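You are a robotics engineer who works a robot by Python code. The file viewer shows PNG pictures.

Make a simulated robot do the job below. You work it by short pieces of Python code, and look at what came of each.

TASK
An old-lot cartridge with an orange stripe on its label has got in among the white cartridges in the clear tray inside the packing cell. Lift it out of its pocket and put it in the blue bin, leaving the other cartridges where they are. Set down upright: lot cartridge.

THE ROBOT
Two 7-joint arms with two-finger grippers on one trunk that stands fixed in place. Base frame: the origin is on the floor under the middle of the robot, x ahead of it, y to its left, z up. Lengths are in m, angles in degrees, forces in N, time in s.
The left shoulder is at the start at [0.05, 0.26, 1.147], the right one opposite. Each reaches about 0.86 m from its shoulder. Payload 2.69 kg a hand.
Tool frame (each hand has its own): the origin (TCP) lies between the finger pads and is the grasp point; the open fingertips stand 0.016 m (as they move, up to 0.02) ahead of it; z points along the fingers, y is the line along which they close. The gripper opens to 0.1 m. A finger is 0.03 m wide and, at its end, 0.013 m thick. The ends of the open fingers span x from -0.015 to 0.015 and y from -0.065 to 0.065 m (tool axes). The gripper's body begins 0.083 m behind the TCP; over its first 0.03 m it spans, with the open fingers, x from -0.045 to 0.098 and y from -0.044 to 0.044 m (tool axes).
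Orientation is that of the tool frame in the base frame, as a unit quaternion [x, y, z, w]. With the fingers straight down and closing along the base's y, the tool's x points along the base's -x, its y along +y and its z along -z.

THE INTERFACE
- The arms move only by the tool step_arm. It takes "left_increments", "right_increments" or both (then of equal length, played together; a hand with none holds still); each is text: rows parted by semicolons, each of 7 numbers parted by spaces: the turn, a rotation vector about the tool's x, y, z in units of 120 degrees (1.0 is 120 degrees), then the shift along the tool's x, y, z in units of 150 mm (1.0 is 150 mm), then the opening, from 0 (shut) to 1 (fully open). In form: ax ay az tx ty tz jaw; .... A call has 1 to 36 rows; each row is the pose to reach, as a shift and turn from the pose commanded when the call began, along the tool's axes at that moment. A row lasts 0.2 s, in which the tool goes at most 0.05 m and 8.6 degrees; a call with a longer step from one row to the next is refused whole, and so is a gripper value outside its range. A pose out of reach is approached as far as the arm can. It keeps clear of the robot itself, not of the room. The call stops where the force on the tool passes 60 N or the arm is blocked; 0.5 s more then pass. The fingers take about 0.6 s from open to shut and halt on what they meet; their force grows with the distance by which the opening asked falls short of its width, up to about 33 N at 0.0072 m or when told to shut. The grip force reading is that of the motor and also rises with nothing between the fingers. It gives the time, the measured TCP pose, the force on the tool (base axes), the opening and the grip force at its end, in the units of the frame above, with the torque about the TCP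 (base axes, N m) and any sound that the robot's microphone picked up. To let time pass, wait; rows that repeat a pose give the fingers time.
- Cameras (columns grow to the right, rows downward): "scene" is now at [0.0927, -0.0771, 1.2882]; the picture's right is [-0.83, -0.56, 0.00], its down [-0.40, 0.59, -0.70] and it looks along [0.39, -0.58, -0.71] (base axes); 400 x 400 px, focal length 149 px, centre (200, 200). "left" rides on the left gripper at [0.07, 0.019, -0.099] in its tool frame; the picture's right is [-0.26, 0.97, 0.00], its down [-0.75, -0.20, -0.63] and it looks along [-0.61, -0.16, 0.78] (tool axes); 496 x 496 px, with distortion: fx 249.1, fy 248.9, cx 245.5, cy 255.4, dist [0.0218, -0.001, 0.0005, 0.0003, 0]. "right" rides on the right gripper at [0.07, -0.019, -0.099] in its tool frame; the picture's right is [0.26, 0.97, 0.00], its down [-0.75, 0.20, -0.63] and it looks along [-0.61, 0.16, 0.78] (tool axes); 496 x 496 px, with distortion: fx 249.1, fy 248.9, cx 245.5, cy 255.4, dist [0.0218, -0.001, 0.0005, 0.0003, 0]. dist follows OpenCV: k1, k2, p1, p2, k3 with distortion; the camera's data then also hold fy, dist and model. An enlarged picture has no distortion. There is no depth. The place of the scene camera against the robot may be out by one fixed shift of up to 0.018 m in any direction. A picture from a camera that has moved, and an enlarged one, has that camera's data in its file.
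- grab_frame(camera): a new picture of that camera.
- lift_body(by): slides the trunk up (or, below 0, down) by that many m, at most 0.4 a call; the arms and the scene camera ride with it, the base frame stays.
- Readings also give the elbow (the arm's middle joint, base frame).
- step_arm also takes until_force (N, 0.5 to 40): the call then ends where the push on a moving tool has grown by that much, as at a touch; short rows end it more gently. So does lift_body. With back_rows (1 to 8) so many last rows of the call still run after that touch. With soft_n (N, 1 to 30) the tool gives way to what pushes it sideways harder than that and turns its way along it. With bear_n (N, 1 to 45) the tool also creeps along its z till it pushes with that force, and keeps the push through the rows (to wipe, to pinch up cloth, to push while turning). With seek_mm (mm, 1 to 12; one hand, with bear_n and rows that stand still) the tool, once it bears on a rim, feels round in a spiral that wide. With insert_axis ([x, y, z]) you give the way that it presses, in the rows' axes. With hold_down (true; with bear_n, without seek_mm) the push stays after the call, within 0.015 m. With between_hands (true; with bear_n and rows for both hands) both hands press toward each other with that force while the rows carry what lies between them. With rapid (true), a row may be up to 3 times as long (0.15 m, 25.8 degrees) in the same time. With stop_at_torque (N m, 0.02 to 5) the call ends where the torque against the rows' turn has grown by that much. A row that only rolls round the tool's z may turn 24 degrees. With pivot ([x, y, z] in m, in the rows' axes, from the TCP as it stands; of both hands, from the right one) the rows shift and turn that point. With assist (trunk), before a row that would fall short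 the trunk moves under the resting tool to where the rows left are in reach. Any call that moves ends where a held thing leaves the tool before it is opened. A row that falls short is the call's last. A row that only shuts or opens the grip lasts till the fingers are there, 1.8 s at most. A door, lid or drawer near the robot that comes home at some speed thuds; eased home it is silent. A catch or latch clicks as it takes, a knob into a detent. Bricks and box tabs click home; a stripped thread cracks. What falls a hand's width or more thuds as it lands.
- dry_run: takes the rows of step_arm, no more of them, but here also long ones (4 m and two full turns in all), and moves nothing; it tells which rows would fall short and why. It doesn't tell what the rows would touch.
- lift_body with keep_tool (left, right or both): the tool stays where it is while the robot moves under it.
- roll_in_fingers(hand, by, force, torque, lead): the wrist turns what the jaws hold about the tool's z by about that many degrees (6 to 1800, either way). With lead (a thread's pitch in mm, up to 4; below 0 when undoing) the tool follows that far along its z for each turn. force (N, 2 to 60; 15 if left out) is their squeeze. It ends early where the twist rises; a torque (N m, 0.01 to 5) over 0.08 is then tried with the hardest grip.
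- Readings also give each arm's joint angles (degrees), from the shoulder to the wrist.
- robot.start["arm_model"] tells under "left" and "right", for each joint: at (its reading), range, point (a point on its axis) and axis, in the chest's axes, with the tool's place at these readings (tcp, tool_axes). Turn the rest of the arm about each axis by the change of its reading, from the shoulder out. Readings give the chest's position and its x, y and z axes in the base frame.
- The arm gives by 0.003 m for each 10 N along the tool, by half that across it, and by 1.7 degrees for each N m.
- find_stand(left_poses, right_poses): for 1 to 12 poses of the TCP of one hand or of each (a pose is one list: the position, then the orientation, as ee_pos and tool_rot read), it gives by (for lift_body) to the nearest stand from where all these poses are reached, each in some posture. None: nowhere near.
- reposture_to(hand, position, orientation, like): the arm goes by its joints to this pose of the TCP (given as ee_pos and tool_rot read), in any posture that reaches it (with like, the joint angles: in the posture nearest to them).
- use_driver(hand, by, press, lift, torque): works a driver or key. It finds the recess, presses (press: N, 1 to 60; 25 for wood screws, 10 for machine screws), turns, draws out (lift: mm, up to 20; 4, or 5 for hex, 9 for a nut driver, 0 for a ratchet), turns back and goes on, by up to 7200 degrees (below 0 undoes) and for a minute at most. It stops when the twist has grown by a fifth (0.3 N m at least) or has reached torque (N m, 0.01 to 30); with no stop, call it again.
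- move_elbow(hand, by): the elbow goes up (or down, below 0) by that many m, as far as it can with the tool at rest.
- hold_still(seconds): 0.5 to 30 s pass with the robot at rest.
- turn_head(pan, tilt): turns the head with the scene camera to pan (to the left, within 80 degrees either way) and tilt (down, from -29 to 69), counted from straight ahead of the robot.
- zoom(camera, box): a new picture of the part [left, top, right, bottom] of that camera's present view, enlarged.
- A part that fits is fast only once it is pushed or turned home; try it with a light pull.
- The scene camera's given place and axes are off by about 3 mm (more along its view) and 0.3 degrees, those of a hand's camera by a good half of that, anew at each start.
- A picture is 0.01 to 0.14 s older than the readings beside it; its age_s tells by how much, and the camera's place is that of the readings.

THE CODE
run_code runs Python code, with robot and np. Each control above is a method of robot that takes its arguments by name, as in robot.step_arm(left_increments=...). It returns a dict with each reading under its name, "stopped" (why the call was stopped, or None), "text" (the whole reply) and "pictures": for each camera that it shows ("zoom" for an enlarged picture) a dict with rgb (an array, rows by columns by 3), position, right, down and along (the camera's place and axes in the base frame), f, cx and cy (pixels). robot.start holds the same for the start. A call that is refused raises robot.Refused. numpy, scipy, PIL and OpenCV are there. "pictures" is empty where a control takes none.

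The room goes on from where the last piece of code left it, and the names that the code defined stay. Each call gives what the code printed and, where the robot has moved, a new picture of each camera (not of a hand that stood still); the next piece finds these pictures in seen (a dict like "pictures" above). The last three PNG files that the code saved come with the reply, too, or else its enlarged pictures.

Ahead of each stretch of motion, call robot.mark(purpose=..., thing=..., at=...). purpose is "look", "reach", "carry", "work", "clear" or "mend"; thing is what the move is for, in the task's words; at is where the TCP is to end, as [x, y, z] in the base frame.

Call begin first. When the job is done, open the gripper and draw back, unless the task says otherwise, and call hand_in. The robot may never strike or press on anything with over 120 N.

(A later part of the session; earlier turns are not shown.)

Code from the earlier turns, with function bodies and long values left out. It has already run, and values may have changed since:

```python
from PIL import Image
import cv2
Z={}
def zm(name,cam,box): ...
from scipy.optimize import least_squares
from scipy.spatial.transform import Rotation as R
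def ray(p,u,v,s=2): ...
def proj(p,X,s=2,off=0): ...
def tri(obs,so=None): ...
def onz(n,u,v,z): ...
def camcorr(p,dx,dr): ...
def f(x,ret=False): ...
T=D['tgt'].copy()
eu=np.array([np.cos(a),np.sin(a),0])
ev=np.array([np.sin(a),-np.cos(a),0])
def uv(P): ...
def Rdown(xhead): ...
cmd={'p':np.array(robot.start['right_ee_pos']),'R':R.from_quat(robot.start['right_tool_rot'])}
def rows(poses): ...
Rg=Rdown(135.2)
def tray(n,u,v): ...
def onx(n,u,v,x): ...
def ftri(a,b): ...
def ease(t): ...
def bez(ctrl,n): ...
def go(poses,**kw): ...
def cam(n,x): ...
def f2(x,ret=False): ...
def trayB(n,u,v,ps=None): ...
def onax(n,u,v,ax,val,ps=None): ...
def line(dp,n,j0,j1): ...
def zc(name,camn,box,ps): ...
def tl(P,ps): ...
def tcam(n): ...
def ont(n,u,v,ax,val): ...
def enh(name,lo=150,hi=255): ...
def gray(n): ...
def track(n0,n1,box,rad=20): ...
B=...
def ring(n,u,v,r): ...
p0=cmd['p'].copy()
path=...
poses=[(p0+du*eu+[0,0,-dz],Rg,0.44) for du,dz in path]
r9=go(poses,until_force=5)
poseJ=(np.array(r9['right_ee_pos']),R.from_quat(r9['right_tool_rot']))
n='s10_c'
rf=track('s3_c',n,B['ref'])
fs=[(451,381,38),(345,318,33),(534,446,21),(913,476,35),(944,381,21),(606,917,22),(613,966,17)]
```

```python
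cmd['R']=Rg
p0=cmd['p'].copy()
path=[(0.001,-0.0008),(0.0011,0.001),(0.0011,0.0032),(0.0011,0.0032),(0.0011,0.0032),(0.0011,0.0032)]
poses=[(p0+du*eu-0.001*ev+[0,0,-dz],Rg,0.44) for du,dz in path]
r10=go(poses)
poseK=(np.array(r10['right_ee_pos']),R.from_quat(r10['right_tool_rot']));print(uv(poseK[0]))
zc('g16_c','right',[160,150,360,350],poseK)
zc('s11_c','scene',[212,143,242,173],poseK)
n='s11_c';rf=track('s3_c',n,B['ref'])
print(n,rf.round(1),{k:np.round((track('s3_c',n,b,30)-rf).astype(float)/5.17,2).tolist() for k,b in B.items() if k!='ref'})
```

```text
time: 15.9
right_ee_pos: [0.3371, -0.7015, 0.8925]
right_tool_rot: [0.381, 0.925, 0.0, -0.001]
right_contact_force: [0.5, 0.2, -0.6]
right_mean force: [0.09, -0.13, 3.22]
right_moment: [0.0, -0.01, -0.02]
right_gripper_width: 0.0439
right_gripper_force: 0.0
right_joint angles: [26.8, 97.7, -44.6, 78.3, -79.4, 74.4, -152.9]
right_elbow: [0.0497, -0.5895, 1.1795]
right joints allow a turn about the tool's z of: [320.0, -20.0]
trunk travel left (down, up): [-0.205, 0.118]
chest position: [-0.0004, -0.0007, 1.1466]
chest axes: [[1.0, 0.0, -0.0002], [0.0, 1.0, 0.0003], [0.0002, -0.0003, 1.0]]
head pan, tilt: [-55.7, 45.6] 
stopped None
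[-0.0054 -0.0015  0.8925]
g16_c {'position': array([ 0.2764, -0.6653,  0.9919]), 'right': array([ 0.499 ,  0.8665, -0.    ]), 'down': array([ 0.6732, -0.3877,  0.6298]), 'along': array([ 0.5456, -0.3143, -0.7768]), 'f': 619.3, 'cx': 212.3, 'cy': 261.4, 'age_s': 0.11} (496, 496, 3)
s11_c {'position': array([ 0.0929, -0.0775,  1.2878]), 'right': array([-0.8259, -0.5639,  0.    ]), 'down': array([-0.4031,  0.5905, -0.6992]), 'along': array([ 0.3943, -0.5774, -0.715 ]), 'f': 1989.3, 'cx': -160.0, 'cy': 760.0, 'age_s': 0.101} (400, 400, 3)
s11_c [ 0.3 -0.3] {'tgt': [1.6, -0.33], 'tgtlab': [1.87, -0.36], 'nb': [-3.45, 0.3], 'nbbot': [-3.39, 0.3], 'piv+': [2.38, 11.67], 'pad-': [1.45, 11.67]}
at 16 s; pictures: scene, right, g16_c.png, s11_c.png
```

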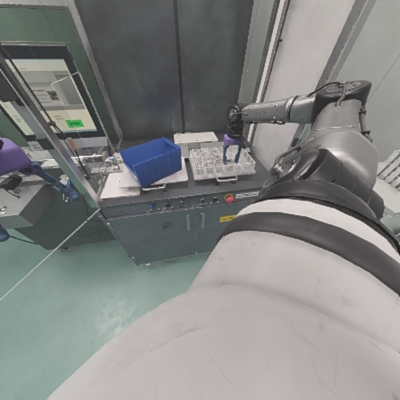

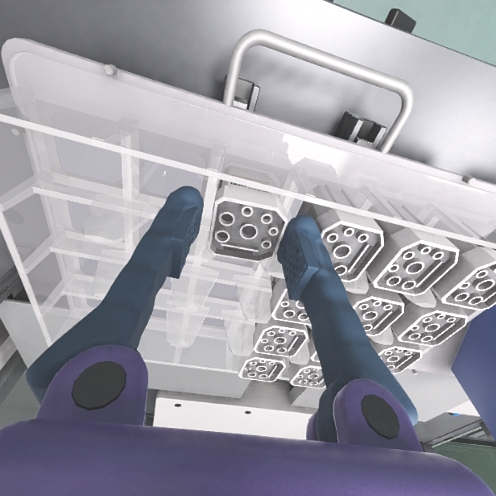

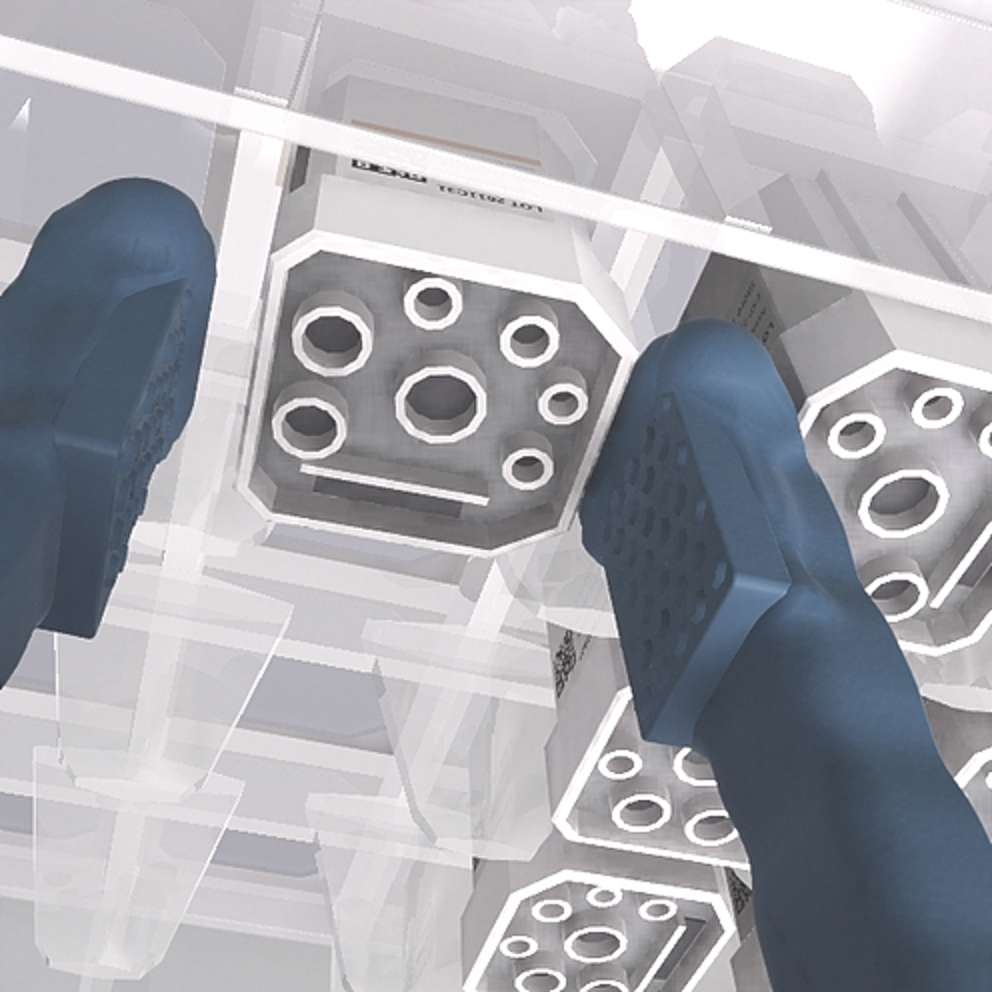

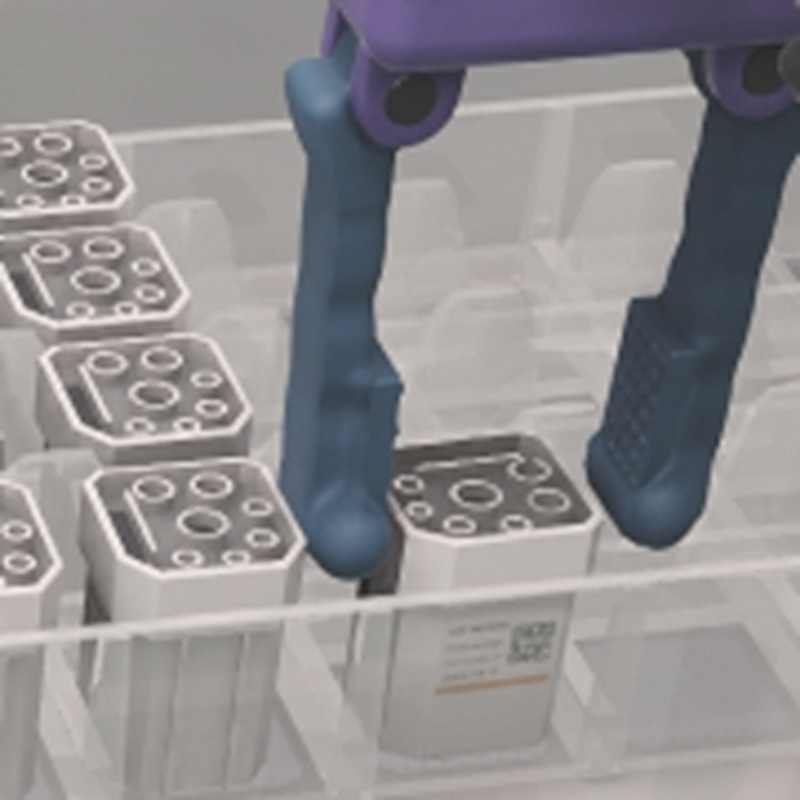

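```python
robot.mark(purpose='reach',thing='old-lot cartridge with the orange stripe',at=[0.3385,-0.700,0.8875])
p0=cmd['p'].copy()
r11=go([(p0+0.0002*eu+[0,0,-dz],Rg,0.44) for dz in (0.002,0.0042,0.005)],until_force=6)
if r11['stopped'] is None and r11['right_ee_pos'][2]<0.8895:
    p0=cmd['p'].copy()
    r11=go([(p0+0.0005*eu,Rg,0.40),(p0+0.0017*eu,Rg,0.37),(p0+0.002*eu,Rg,0.335),(p0+0.002*eu,Rg,0.335)])
poseL=(np.array(r11['right_ee_pos']),R.from_quat(r11['right_tool_rot']));print(uv(poseL[0]))
zc('g17_c','right',[160,150,360,350],poseL)
zc('s12_c','scene',[212,143,242,173],poseL)
```

```text
time: 16.8
right_ee_pos: [0.3377, -0.7008, 0.8869]
right_tool_rot: [0.381, 0.925, -0.001, 0.0]
right_contact_force: [0.2, -0.2, 0.6]
right_moment: [-0.01, 0.02, -0.02]
right_gripper_width: 0.0439
right_gripper_force: 0.1
right_joint angles: [26.6, 97.6, -45.0, 78.4, -79.4, 73.6, -152.7]
right_elbow: [0.0505, -0.5921, 1.1795]
right joints allow a turn about the tool's z of: [320.0, -20.0]
trunk travel left (down, up): [-0.205, 0.118]
chest position: [-0.0006, -0.0004, 1.1467]
chest axes: [[1.0, 0.0, 0.0], [0.0, 1.0, 0.0], [0.0, 0.0, 1.0]]
head pan, tilt: [-55.7, 45.6] 
stopped None
time: 17.9
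right_ee_pos: [0.338, -0.701, 0.8877]
right_tool_rot: [0.381, 0.925, -0.001, 0.0]
right_contact_force: [0.0, 0.9, -0.8]
right_moment: [-0.01, -0.01, 0.01]
right_gripper_width: 0.0379
right_gripper_force: 16.3
right_joint angles: [26.6, 97.4, -44.9, 78.4, -79.6, 73.8, -152.5]
right_elbow: [0.05, -0.588, 1.1788]
right joints allow a turn about the tool's z of: [320.0, -20.0]
trunk travel left (down, up): [-0.205, 0.118]
chest position: [-0.0006, -0.0004, 1.1467]
chest axes: [[1.0, 0.0, 0.0], [0.0, 1.0, 0.0], [0.0, 0.0, 1.0]]
head pan, tilt: [-55.7, 45.6] 
stopped None
[-0.0044 -0.0012  0.8877]
g17_c {'position': array([ 0.2761, -0.6652,  0.9864]), 'right': array([ 0.4986,  0.8668, -0.0012]), 'down': array([ 0.6728, -0.3862,  0.631 ]), 'along': array([ 0.5465, -0.3154, -0.7758]), 'f': 619.3, 'cx': 212.3, 'cy': 261.4, 'age_s': 0.11} (496, 496, 3)
s12_c {'position': array([ 0.0927, -0.0772,  1.288 ]), 'right': array([-0.8259, -0.5639,  0.    ]), 'down': array([-0.403 ,  0.5902, -0.6995]), 'along': array([ 0.3944, -0.5777, -0.7146]), 'f': 1989.3, 'cx': -160.0, 'cy': 760.0, 'age_s': 0.1} (400, 400, 3)
at 18 s; pictures: scene, right, g17_c.png, s12_c.png
```

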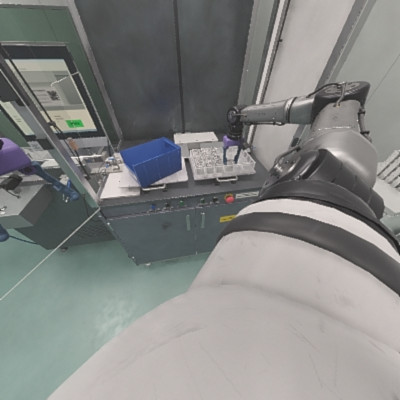

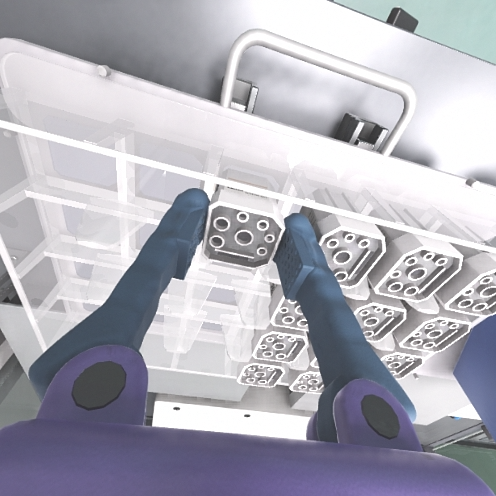

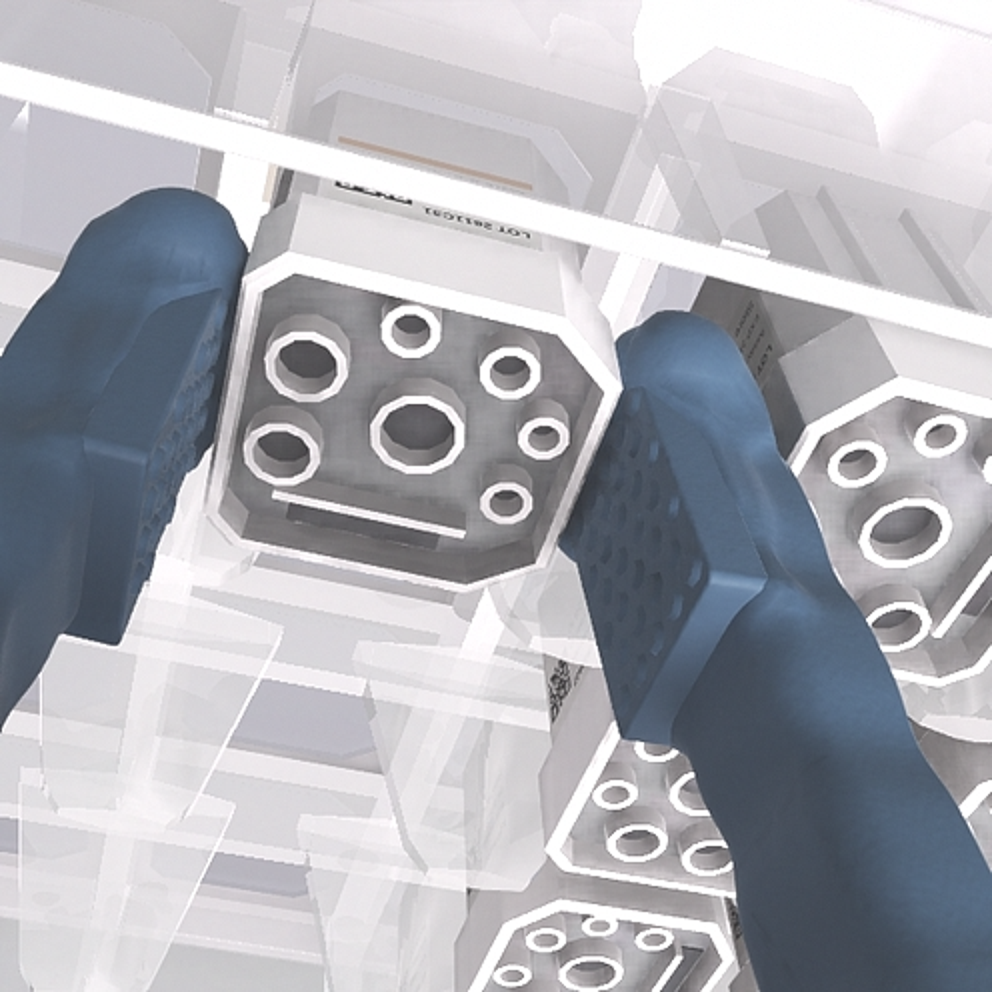

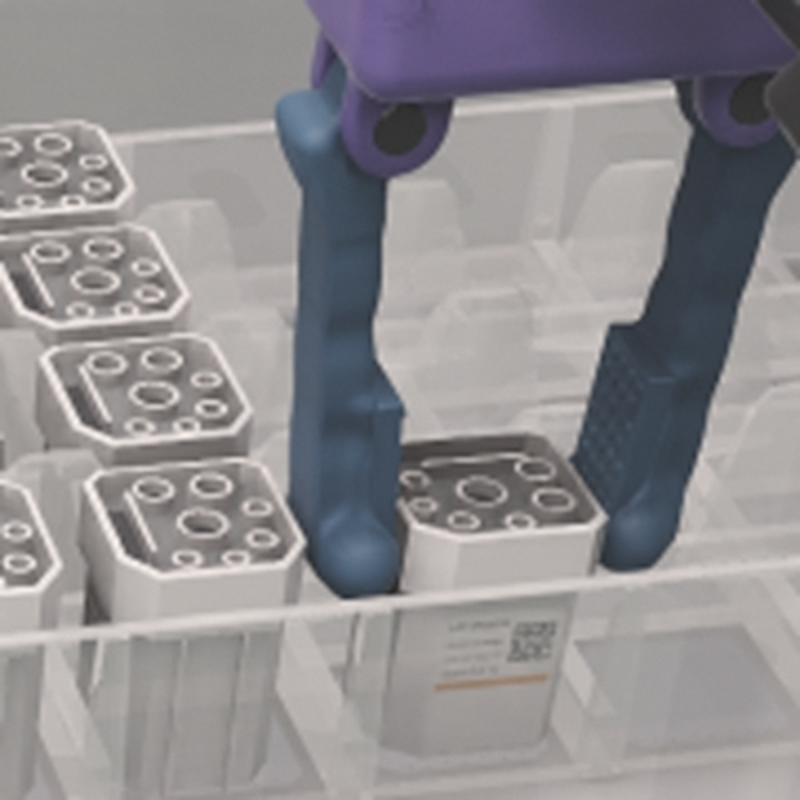

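```python
p0=cmd['p'].copy(); J=0.335; zgrasp=0.8873
top=p0+0.001*eu+[0,0,0.085]
robot.mark(purpose='carry',thing='old-lot cartridge with the orange stripe',at=[float(v) for v in top])
poses=[(p0+min(1,(i+1)/2)*0.001*eu+[0,0,0.085*s],Rg,J) for i,s in enumerate(ease(np.arange(1,8)/7))]
r12=go(poses)
poseM=(np.array(r12['right_ee_pos']),R.from_quat(r12['right_tool_rot']));print(uv(poseM[0]))
zc('g18_c','right',[160,150,360,350],poseM)
zc('s13_c','scene',[205,128,255,178],poseM)
```

```text
time: 19.6
right_ee_pos: [0.3396, -0.6991, 0.9713]
right_tool_rot: [0.381, 0.925, -0.002, 0.001]
right_contact_force: [0.3, -0.2, -0.1]
right_moment: [0.02, 0.01, -0.01]
right_gripper_width: 0.0333
right_gripper_force: 0.1
right_joint angles: [29.3, 100.8, -36.0, 79.1, -79.7, 85.5, -152.3]
right_elbow: [0.0425, -0.5868, 1.1999]
right joints allow a turn about the tool's z of: [330.0, -20.0]
trunk travel left (down, up): [-0.205, 0.118]
chest position: [-0.0006, -0.0004, 1.1467]
chest axes: [[1.0, 0.0, 0.0], [0.0, 1.0, 0.0], [0.0, 0.0, 1.0]]
head pan, tilt: [-55.7, 45.6]
stopped in row 7 (right hand): the held thing left the tool; the commanded pose is now the measured one 
stopped stopped in row 7 (right hand): the held thing left the tool; the commanded pose is now the measured one
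[-0.0019 -0.0014  0.9713]
g18_c {'position': array([ 0.2769, -0.6639,  1.072 ]), 'right': array([ 0.4981,  0.8671, -0.0025]), 'down': array([ 0.673 , -0.3849,  0.6316]), 'along': array([ 0.5467, -0.3163, -0.7752]), 'f': 619.3, 'cx': 212.3, 'cy': 261.4, 'age_s': 0.102} (496, 496, 3)
s13_c {'position': array([ 0.0927, -0.0771,  1.288 ]), 'right': array([-0.8259, -0.5639,  0.    ]), 'down': array([-0.403 ,  0.5902, -0.6995]), 'along': array([ 0.3944, -0.5777, -0.7146]), 'f': 1193.6, 'cx': -40.0, 'cy': 576.0, 'age_s': 0.093} (400, 400, 3)
at 20 s; pictures: scene, right, g18_c.png, s13_c.png
```

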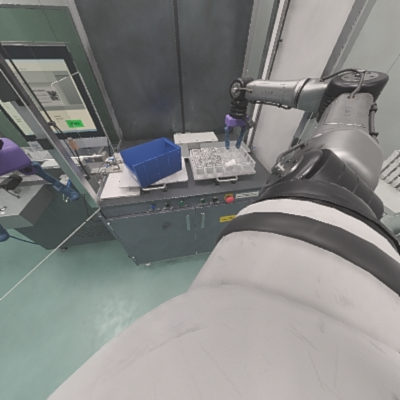

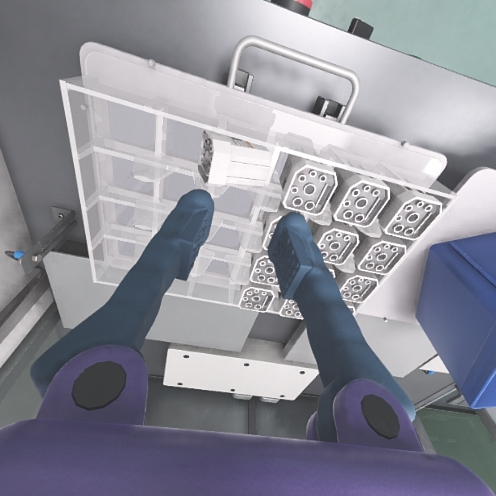

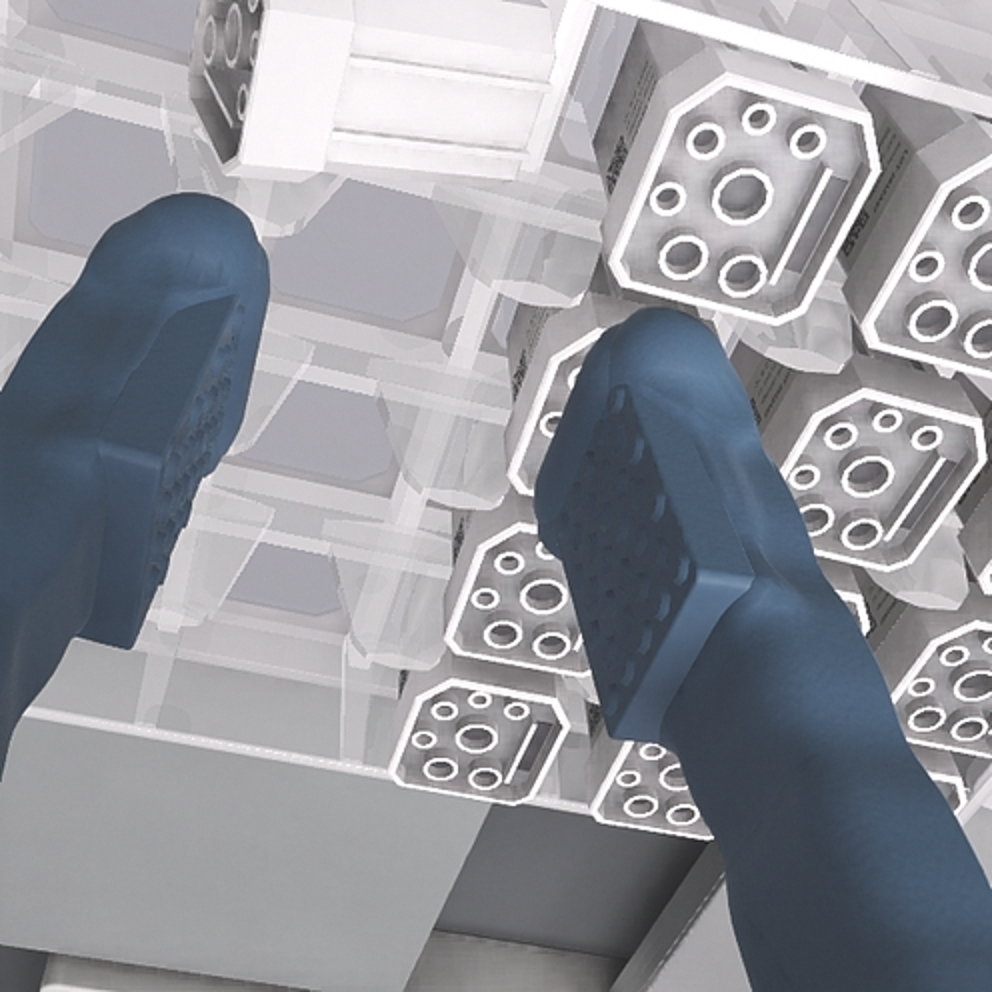

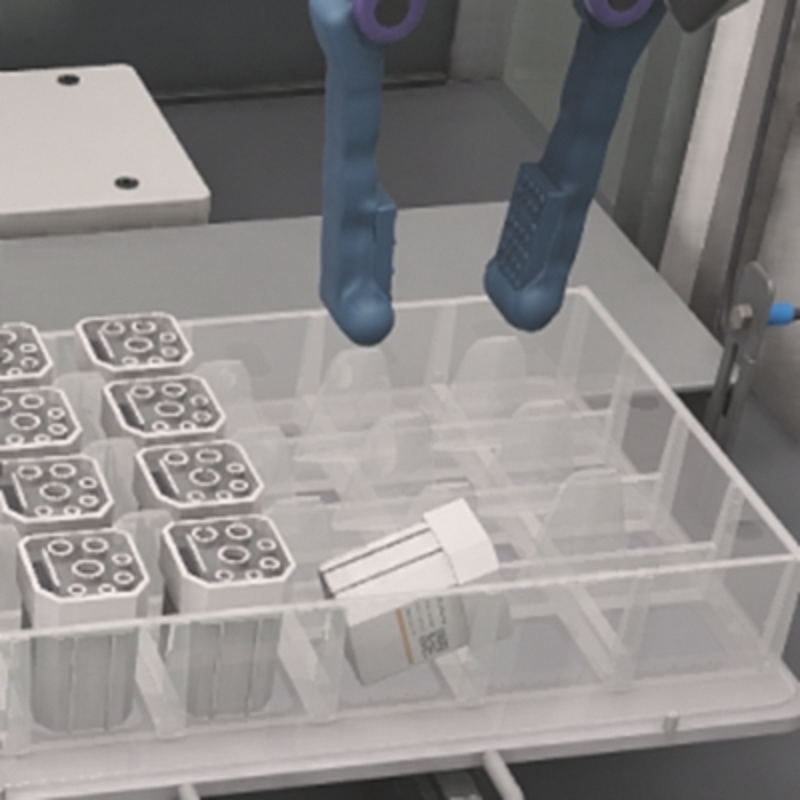

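```python
cmd['R']=R.from_quat(r12['right_tool_rot'])
zc('m1','right',[185,100,295,210],poseM)
zc('sm1','scene',[218,150,244,176],poseM)
zc('m2','right',[185,100,295,210],poseM);enh('m2',190)
```

```text
m1 {'position': array([ 0.2769, -0.6639,  1.072 ]), 'right': array([ 0.4981,  0.8671, -0.0025]), 'down': array([ 0.673 , -0.3849,  0.6316]), 'along': array([ 0.5467, -0.3163, -0.7752]), 'f': 1124.7, 'cx': 272.6, 'cy': 698.9, 'age_s': 0.102} (496, 496, 3)
sm1 {'position': array([ 0.0927, -0.0771,  1.288 ]), 'right': array([-0.8259, -0.5639,  0.    ]), 'down': array([-0.403 ,  0.5902, -0.6995]), 'along': array([ 0.3944, -0.5777, -0.7146]), 'f': 2295.3, 'cx': -276.9, 'cy': 769.2, 'age_s': 0.093} (400, 400, 3)
m2 {'position': array([ 0.2769, -0.6639,  1.072 ]), 'right': array([ 0.4981,  0.8671, -0.0025]), 'down': array([ 0.673 , -0.3849,  0.6316]), 'along': array([ 0.5467, -0.3163, -0.7752]), 'f': 1124.7, 'cx': 272.6, 'cy': 698.9, 'age_s': 0.102} (496, 496, 3)
at 20 s; pictures: m1.png, sm1.png, m2.png
```

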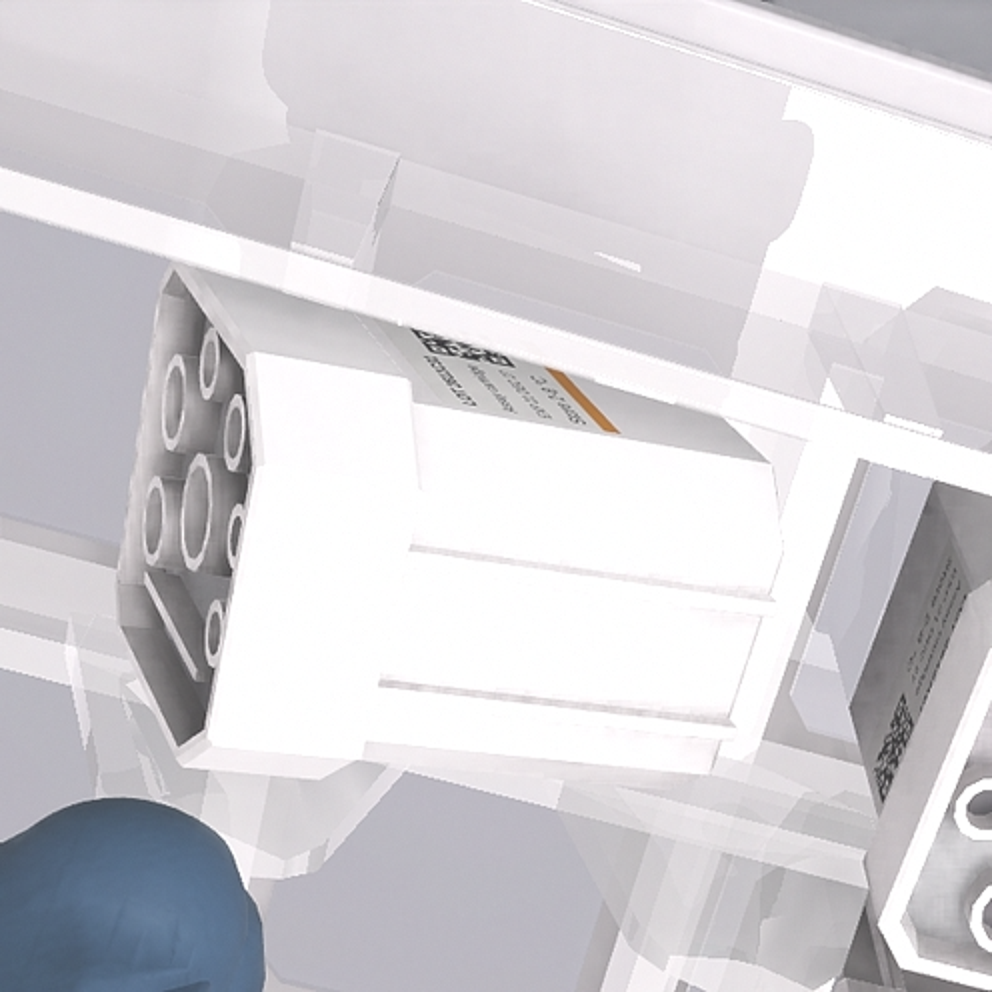

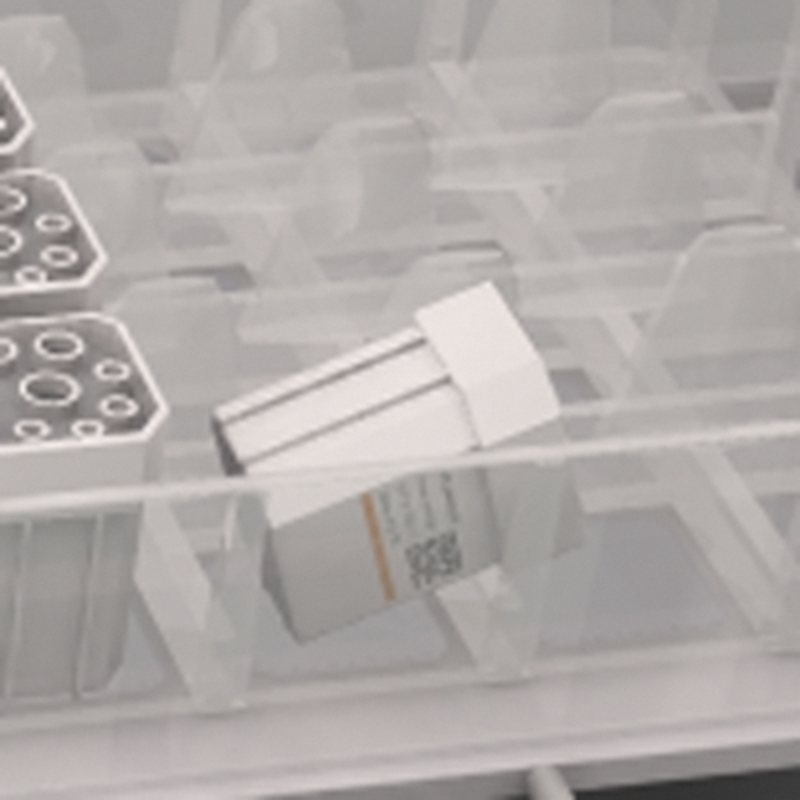

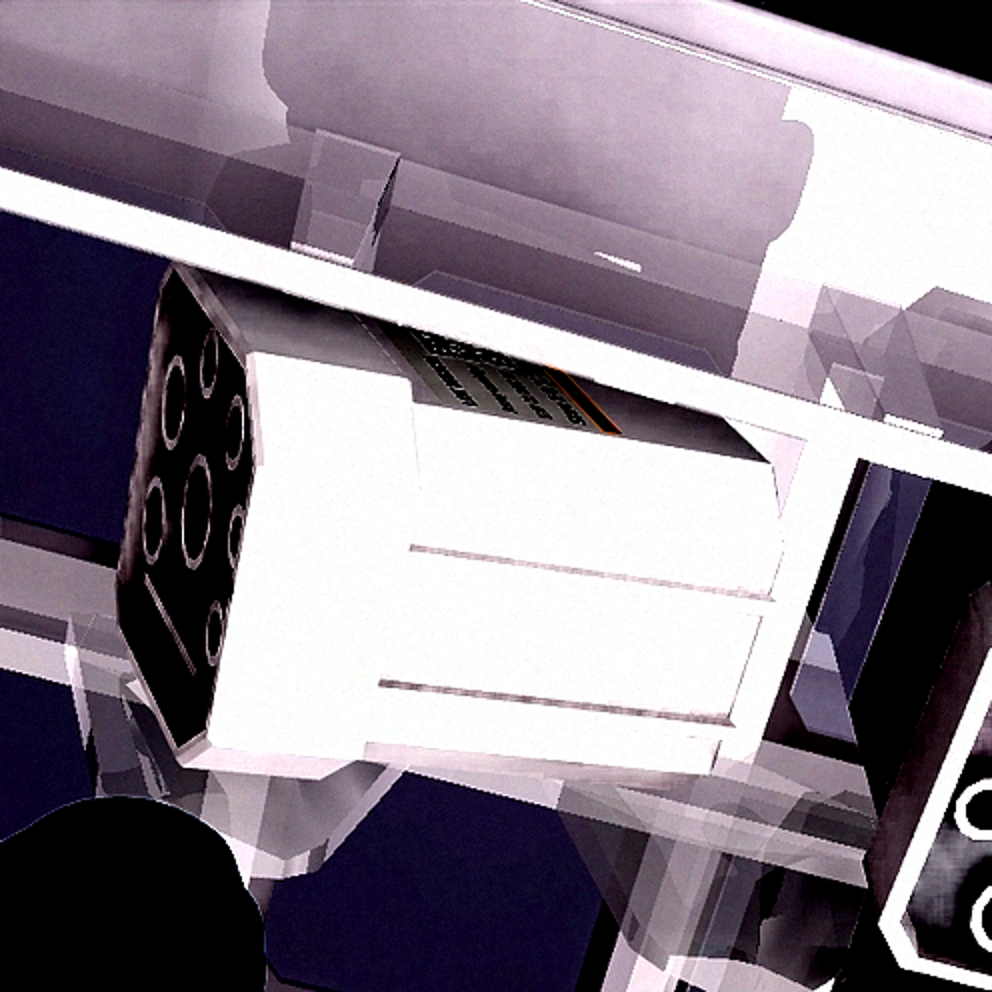

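```python
Kp={'top_fc':((250,352),(560,410)),'top_cu':((260,465),(537,357)),'top_ub':((208,738),(490,282)),
'low_fc':((410,380),(483,447)),'low_cu':((420,490),(460,392)),'low_ub':((365,755),(414,316)),
'bot_fc':((771,463),(273,528)),'stripe':((611,432),(366,494)),'rib1':((774,598),(243,465)),'rib2':((733,722),(222,421))}
KP={}
for k,(a_,b_) in Kp.items():
    X,rr=tri([('m1',*a_),('sm1',*b_)]);KP[k]=X;print(k,uv(X),np.abs(rr).max().round(4))
print('check nb centre',uv(tri([('g18_c',743,195),('sm1',49,388)])[0]))
def onv(n,u,v,vv):
    o,d=ray(Z[n],u,v);return o+d*(vv-(o-T)@ev)/(d@ev)
print([uv(onv('sm1',*p,uv(KP['top_fc'])[1])) for p in [(582,545),(503,572),(302,645),(391,600)]])
zc('sw','scene',[225,100,305,180],poseM)
zc('mw','right',[0,130,240,370],poseM)
```

```text
top_fc [-0.0303 -0.019   0.8789] 0.0004
top_cu [-0.0277 -0.0125  0.885 ] 0.0004
top_ub [-0.0281  0.0109  0.885 ] 0.0003
low_fc [-0.0178 -0.0189  0.8735] 0.0
low_cu [-0.0151 -0.0125  0.8801] 0.0001
low_ub [-0.0151  0.0106  0.8805] 0.0001
bot_fc [ 0.0153 -0.0169  0.8608] 0.0001
stripe [ 2.000e-04 -1.710e-02  8.656e-01] 0.0001
rib1 [ 0.0182 -0.0074  0.8671] 0.0001
rib2 [0.0181 0.0043 0.868 ] 0.0002
check nb centre [ 0.0512 -0.0027  0.8822]
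[array([-0.0387, -0.019 ,  0.8524]), array([-0.0256, -0.019 ,  0.8487]), array([ 0.0079, -0.019 ,  0.8385]), array([-0.0065, -0.019 ,  0.8456])]
sw {'position': array([ 0.0927, -0.0771,  1.288 ]), 'right': array([-0.8259, -0.5639,  0.    ]), 'down': array([-0.403 ,  0.5902, -0.6995]), 'along': array([ 0.3944, -0.5777, -0.7146]), 'f': 746.0, 'cx': -125.0, 'cy': 500.0, 'age_s': 0.093} (400, 400, 3)
mw {'position': array([ 0.2769, -0.6639,  1.072 ]), 'right': array([ 0.4981,  0.8671, -0.0025]), 'down': array([ 0.673 , -0.3849,  0.6316]), 'along': array([ 0.5467, -0.3163, -0.7752]), 'f': 516.8, 'cx': 503.6, 'cy': 259.2, 'age_s': 0.102} (496, 496, 3)
at 20 s; pictures: sw.png, mw.png
```

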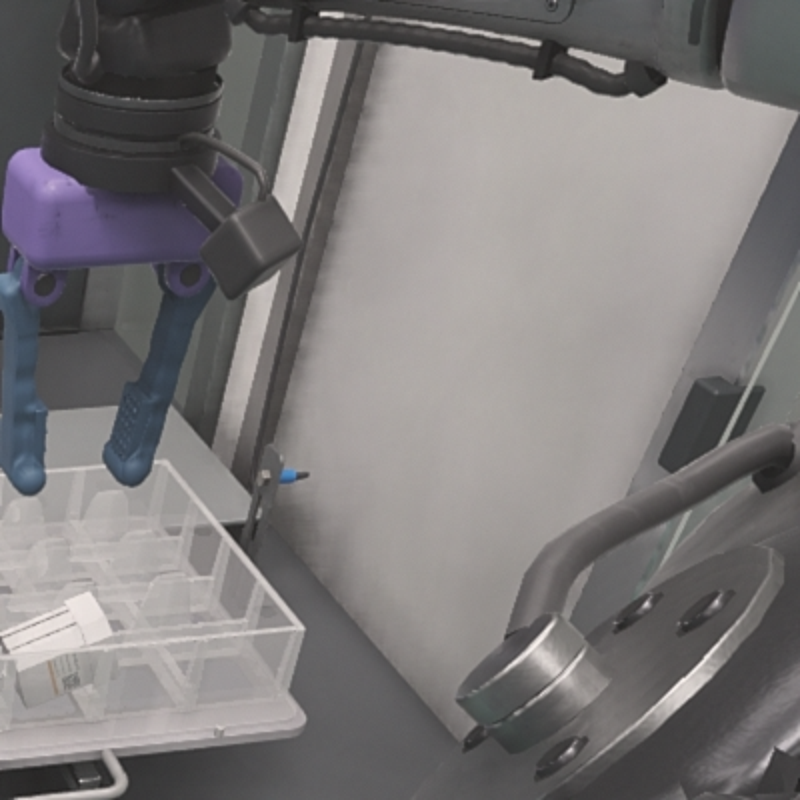

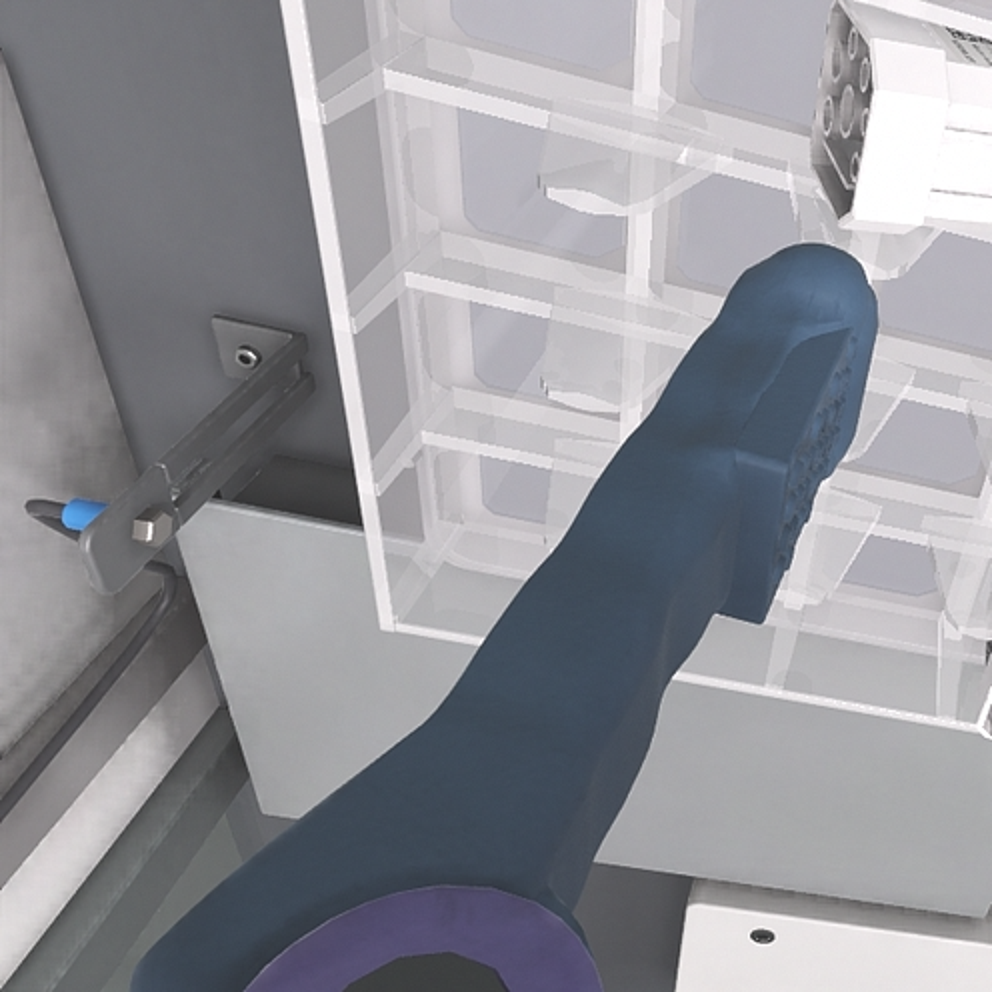

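```python
for k,o in {'sensor nut':[('sw',263,477),('mw',150,528)],'blue':[('sw',288,476),('mw',82,514)],'tray corner':[('sw',166,462),('mw',386,627)],'grey plate back corner':[('sw',170,405),('mw',264,812)],'grey plate front corner':[('sw',262,522),('mw',170,495)]}.items():
    X,rr=tri(o);print(k,uv(X),np.abs(rr).max().round(4))
for z in (0.77,0.78,0.79,0.80):
    print(z,[uv(onz('sw',*p,z))[:2] for p in [(275,535),(460,738)]],[uv(onz('mw',*p,z))[:2] for p in [(0,55),(130,460)]])
# ribs
for z in (0.84,0.844,0.848,0.852):
    print(z,'+u rib m',[uv(onz('m1',*p,z))[:2] for p in [(808,440),(857,460),(750,757)]],'s',[uv(onz('sm1',*p,z))[:2] for p in [(150,510),(210,615)]])
    print(z,'  rib2 m',[uv(onz('mw',*p,z))[:2] for p in [(637,20),(661,20)]],'s',[uv(onz('sm1',*p,z))[:2] for p in [(700,480),(725,480)]], 'cross',uv(onz('mw',450,88,z))[:2],uv(onz('sm1',750,385,z))[:2])
print('post top',uv(tri([('mw',595,200),('sm1',750,232)])[0]))
```

```text
sensor nut [-0.1908  0.1489  0.8641] 0.0002
blue [-0.2072  0.1492  0.8632] 0.0002
tray corner [-0.1315  0.1607  0.8732] 0.0006
grey plate back corner [-0.2244  0.3537  0.8154] 0.0012
grey plate front corner [-0.2234  0.1883  0.8117] 0.0011
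0.77 [array([-0.2665,  0.2407]), array([-0.2706,  0.0004])] [array([-0.267 ,  0.0753]), array([-0.268 ,  0.2165])]
0.78 [array([-0.256 ,  0.2239]), array([-0.2601, -0.0116])] [array([-0.2587,  0.0704]), array([-0.2598,  0.207 ])]
0.79 [array([-0.2455,  0.2071]), array([-0.2495, -0.0237])] [array([-0.2505,  0.0655]), array([-0.2515,  0.1974])]
0.8 [array([-0.235 ,  0.1904]), array([-0.2389, -0.0358])] [array([-0.2423,  0.0607]), array([-0.2433,  0.1878])]
0.84 +u rib m [array([ 0.0216, -0.0146]), array([ 0.0269, -0.014 ]), array([0.0261, 0.0178])] s [array([0.0218, 0.0221]), array([ 0.0212, -0.0099])]
0.84   rib2 m [array([-0.0802,  0.0002]), array([-0.0754, -0.001 ])] s [array([-0.075 ,  0.0135]), array([-0.0793,  0.0127])] cross [-0.1185  0.0242] [-0.0954  0.0407]
0.844 +u rib m [array([ 0.0208, -0.0156]), array([ 0.026, -0.015]), array([0.0253, 0.0162])] s [array([0.0241, 0.0163]), array([ 0.0235, -0.0154])]
0.844   rib2 m [array([-0.0791, -0.001 ]), array([-0.0744, -0.0023])] s [array([-0.0719,  0.0078]), array([-0.0762,  0.007 ])] cross [-0.1167  0.0226] [-0.092   0.0347]
0.848 +u rib m [array([ 0.0201, -0.0166]), array([ 0.0252, -0.016 ]), array([0.0245, 0.0147])] s [array([0.0264, 0.0105]), array([ 0.0257, -0.0209])]
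0.848   rib2 m [array([-0.0781, -0.0023]), array([-0.0735, -0.0035])] s [array([-0.0688,  0.0021]), array([-0.073 ,  0.0013])] cross [-0.115   0.0209] [-0.0887  0.0288]
0.852 +u rib m [array([ 0.0194, -0.0175]), array([ 0.0244, -0.017 ]), array([0.0237, 0.0132])] s [array([0.0286, 0.0047]), array([ 0.028 , -0.0264])]
0.852   rib2 m [array([-0.077 , -0.0035]), array([-0.0725, -0.0047])] s [array([-0.0656, -0.0037]), array([-0.0698, -0.0044])] cross [-0.1133  0.0193] [-0.0854  0.0228]
post top [-0.0759  0.0196  0.8844]
at 20 s; pictures: none, as the robot has not moved
```

```python
# cartridge model: x = along b (upper side), y = v, z = axis (0 at top)
Mp={'top_fc':[0.0113,-0.0182,0],'top_cu':[0.019,-0.012,0],'top_ub':[0.019,0.012,0],'low_fc':[0.0115,-0.0186,-0.0138],'low_cu':[0.0194,-0.012,-0.0138],'low_ub':[0.0194,0.012,-0.0138]}
obs=[(Mp[k],'m1',Kp[k][0]) for k in Mp]+[(Mp[k],'sm1',Kp[k][1]) for k in Mp]
obs+=[([-0.0152,-0.0182,0],'m1',(176,264)),([-0.019,-0.0144,0],'m1',(159,288)),([-0.019,0.0144,0],'m1',(117,580)),([-0.0152,0.0182,0],'m1',(117,627)),([0.0113,0.0182,0],'m1',(178,763)),([0.0009,0,0],'m1',(197,511)),([-0.0152,-0.0182,0],'sm1',(582,545))]
def W(u,v,z): return np.array([T[0],T[1],0])+u*eu+v*ev+np.array([0,0,z])
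def cp(x,m):
    al=x[3];b=np.array([np.sin(al),0,np.cos(al)]);a=np.array([-np.cos(al),0,np.sin(al)])
    q=x[:3]+m[0]*b+m[2]*a+np.array([0,m[1],0]);return q
def f3(x):
    r=[]
    for m,n,p in obs: r+=list((proj(Z[n],W(*cp(x,m)))-p)/(2 if n=='m1' else 1))
    for k,vv in (('rib1',-0.006),('rib2',0.006)):
        for n,p in zip(('m1','sm1'),Kp[k]): r+=list((proj(Z[n],W(*cp(x,[0.019,vv,-x[4]])))-p)/(3 if n=='m1' else 1.5))
    return np.array(r)
r3_=least_squares(f3,[-0.035,0,0.867,0.36,0.049],x_scale=[.01,.01,.01,.3,.01]);xc=r3_.x;print(xc,np.degrees(xc[3]),np.abs(r3_.fun).mean())
CA,CB,CC,CD=[cp(xc,m)[[0,2]] for m in ([-0.0195,0,0],[0.0195,0,0],[0.0195,0,-xc[4]],[-0.0185,0,-xc[4]])]
print(CA,CB,CC,CD)
def Rt_(th): return R.from_rotvec(np.radians(th)*ev)*Rg
print(Rt_(35).apply([0,0,1])@eu)
def cd(th): t=np.radians(th);return np.array([np.cos(t),np.sin(t)]),np.array([np.sin(t),-np.cos(t)])
def finger(w,sg):
    pts=np.array([[0.022,-0.021],[0.022,0.0157],[0.025,0.0193],[0.0285,0.0205],[0.033,0.019],[0.0385,0.0148],[0.039,-0.02],[0.042,-0.058],[0.048,-0.075],[0.03,-0.076],[0.029,-0.022]])
    pv=np.array([0.032,-0.076]);an=(w-0.044)/2/0.0897
    Rm=np.array([[np.cos(an),np.sin(an)],[-np.sin(an),np.cos(an)]]);q=(pts-pv)@Rm.T+pv;q[:,0]*=sg;return q
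def draw(states,cart,fn):
    im=np.full((900,1100,3),255,np.uint8)
    def px(P): P=np.array(P);return np.stack([(0.08-P[:,0])*4000,(1.04-P[:,1])*4000],1).astype(np.int32)
    def box(u0,u1,z0,z1,c): cv2.fillPoly(im,[px([[u0,z0],[u1,z0],[u1,z1],[u0,z1]])],c)
    box(-0.13,0.08,0.828,0.8325,(120,120,120));box(-0.1315,-0.1285,0.83,0.875,(120,120,120));box(0.033,0.07,0.8325,0.8815,(200,200,200))
    for u in (0.0235,-0.0265,-0.0765): box(u-0.0025,u+0.0025,0.83,0.843,(120,120,120))
    for c_ in cart: cv2.polylines(im,[px(c_)],True,(255,120,0),2)
    for i,(p,th,w) in enumerate(states):
        c,d=cd(th);col=(0,0,255) if i==len(states)-1 else (150,190,230)
        for q in (finger(w,1),finger(w,-1),np.array([[-.044,-.083],[.044,-.083],[.044,-.125],[-.044,-.125]])):
            cv2.polylines(im,[px(p+q[:,:1]*c+q[:,1:]*d)],True,col,1)
    Image.fromarray(im).save(fn)
th=35;c_,d_=cd(th);wo=0.058
G=CA+(wo/2-0.002)*c_+(0.006-0.0157)*d_
Pre=G-0.018*d_
cur=uv(cmd['p'])[[0,2]]
pts,e=bez([[cur[0],0,cur[1]],[*(np.insert(Pre-0.05*d_,1,0))],[*(np.insert(Pre,1,0))]],10)
states=[(p[[0,2]],th*min(1,s/0.9),0.0335+(wo-0.0335)*min(1,s/0.6)) for p,s in zip(pts,e)]
draw(states+[(G,th,wo)],[[CA,CB,CC,CD]],'plan.png')
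vg=-0.002
posesA=[(W(p[0],vg,p[1]),Rt_(t),w*10) for p,t,w in states]
print(G,robot.dry_run(right_increments=rows(posesA+[(W(G[0],vg,G[1]),Rt_(th),wo*10)]))['text'])
print([uv(onv('sw',*p,vv)) for p in [(800,115),(630,490)] for vv in (-0.05,-0.08,-0.11)])
```

```text
[-3.45116409e-02 -7.62597657e-04  8.66871878e-01  3.52729216e-01
  4.92312257e-02] 20.209895407433763 2.5171194574131457
[-0.04124812  0.84857243] [-0.02777517  0.88517133] [0.01842506 0.8681639 ] [0.00529757 0.83250343]
0.573576436351046
[-0.0246947   0.87200477] right hand would fall short: row 7, 8, 9, 10, 11 (row 7: joint 7 at its end (1 is at the shoulder); short by 0.005 m and 2.0 degrees; another posture of the arm reaches the last pose; with assist the robot looks for a place from which the rows are in reach)
[array([-0.2617, -0.05  ,  1.1061]), array([-0.2336, -0.08  ,  1.1154]), array([-0.2054, -0.11  ,  1.1247]), array([-0.2619, -0.05  ,  0.9489]), array([-0.2338, -0.08  ,  0.9665]), array([-0.2057, -0.11  ,  0.9841])]
at 20 s; pictures: scene, plan.png
```

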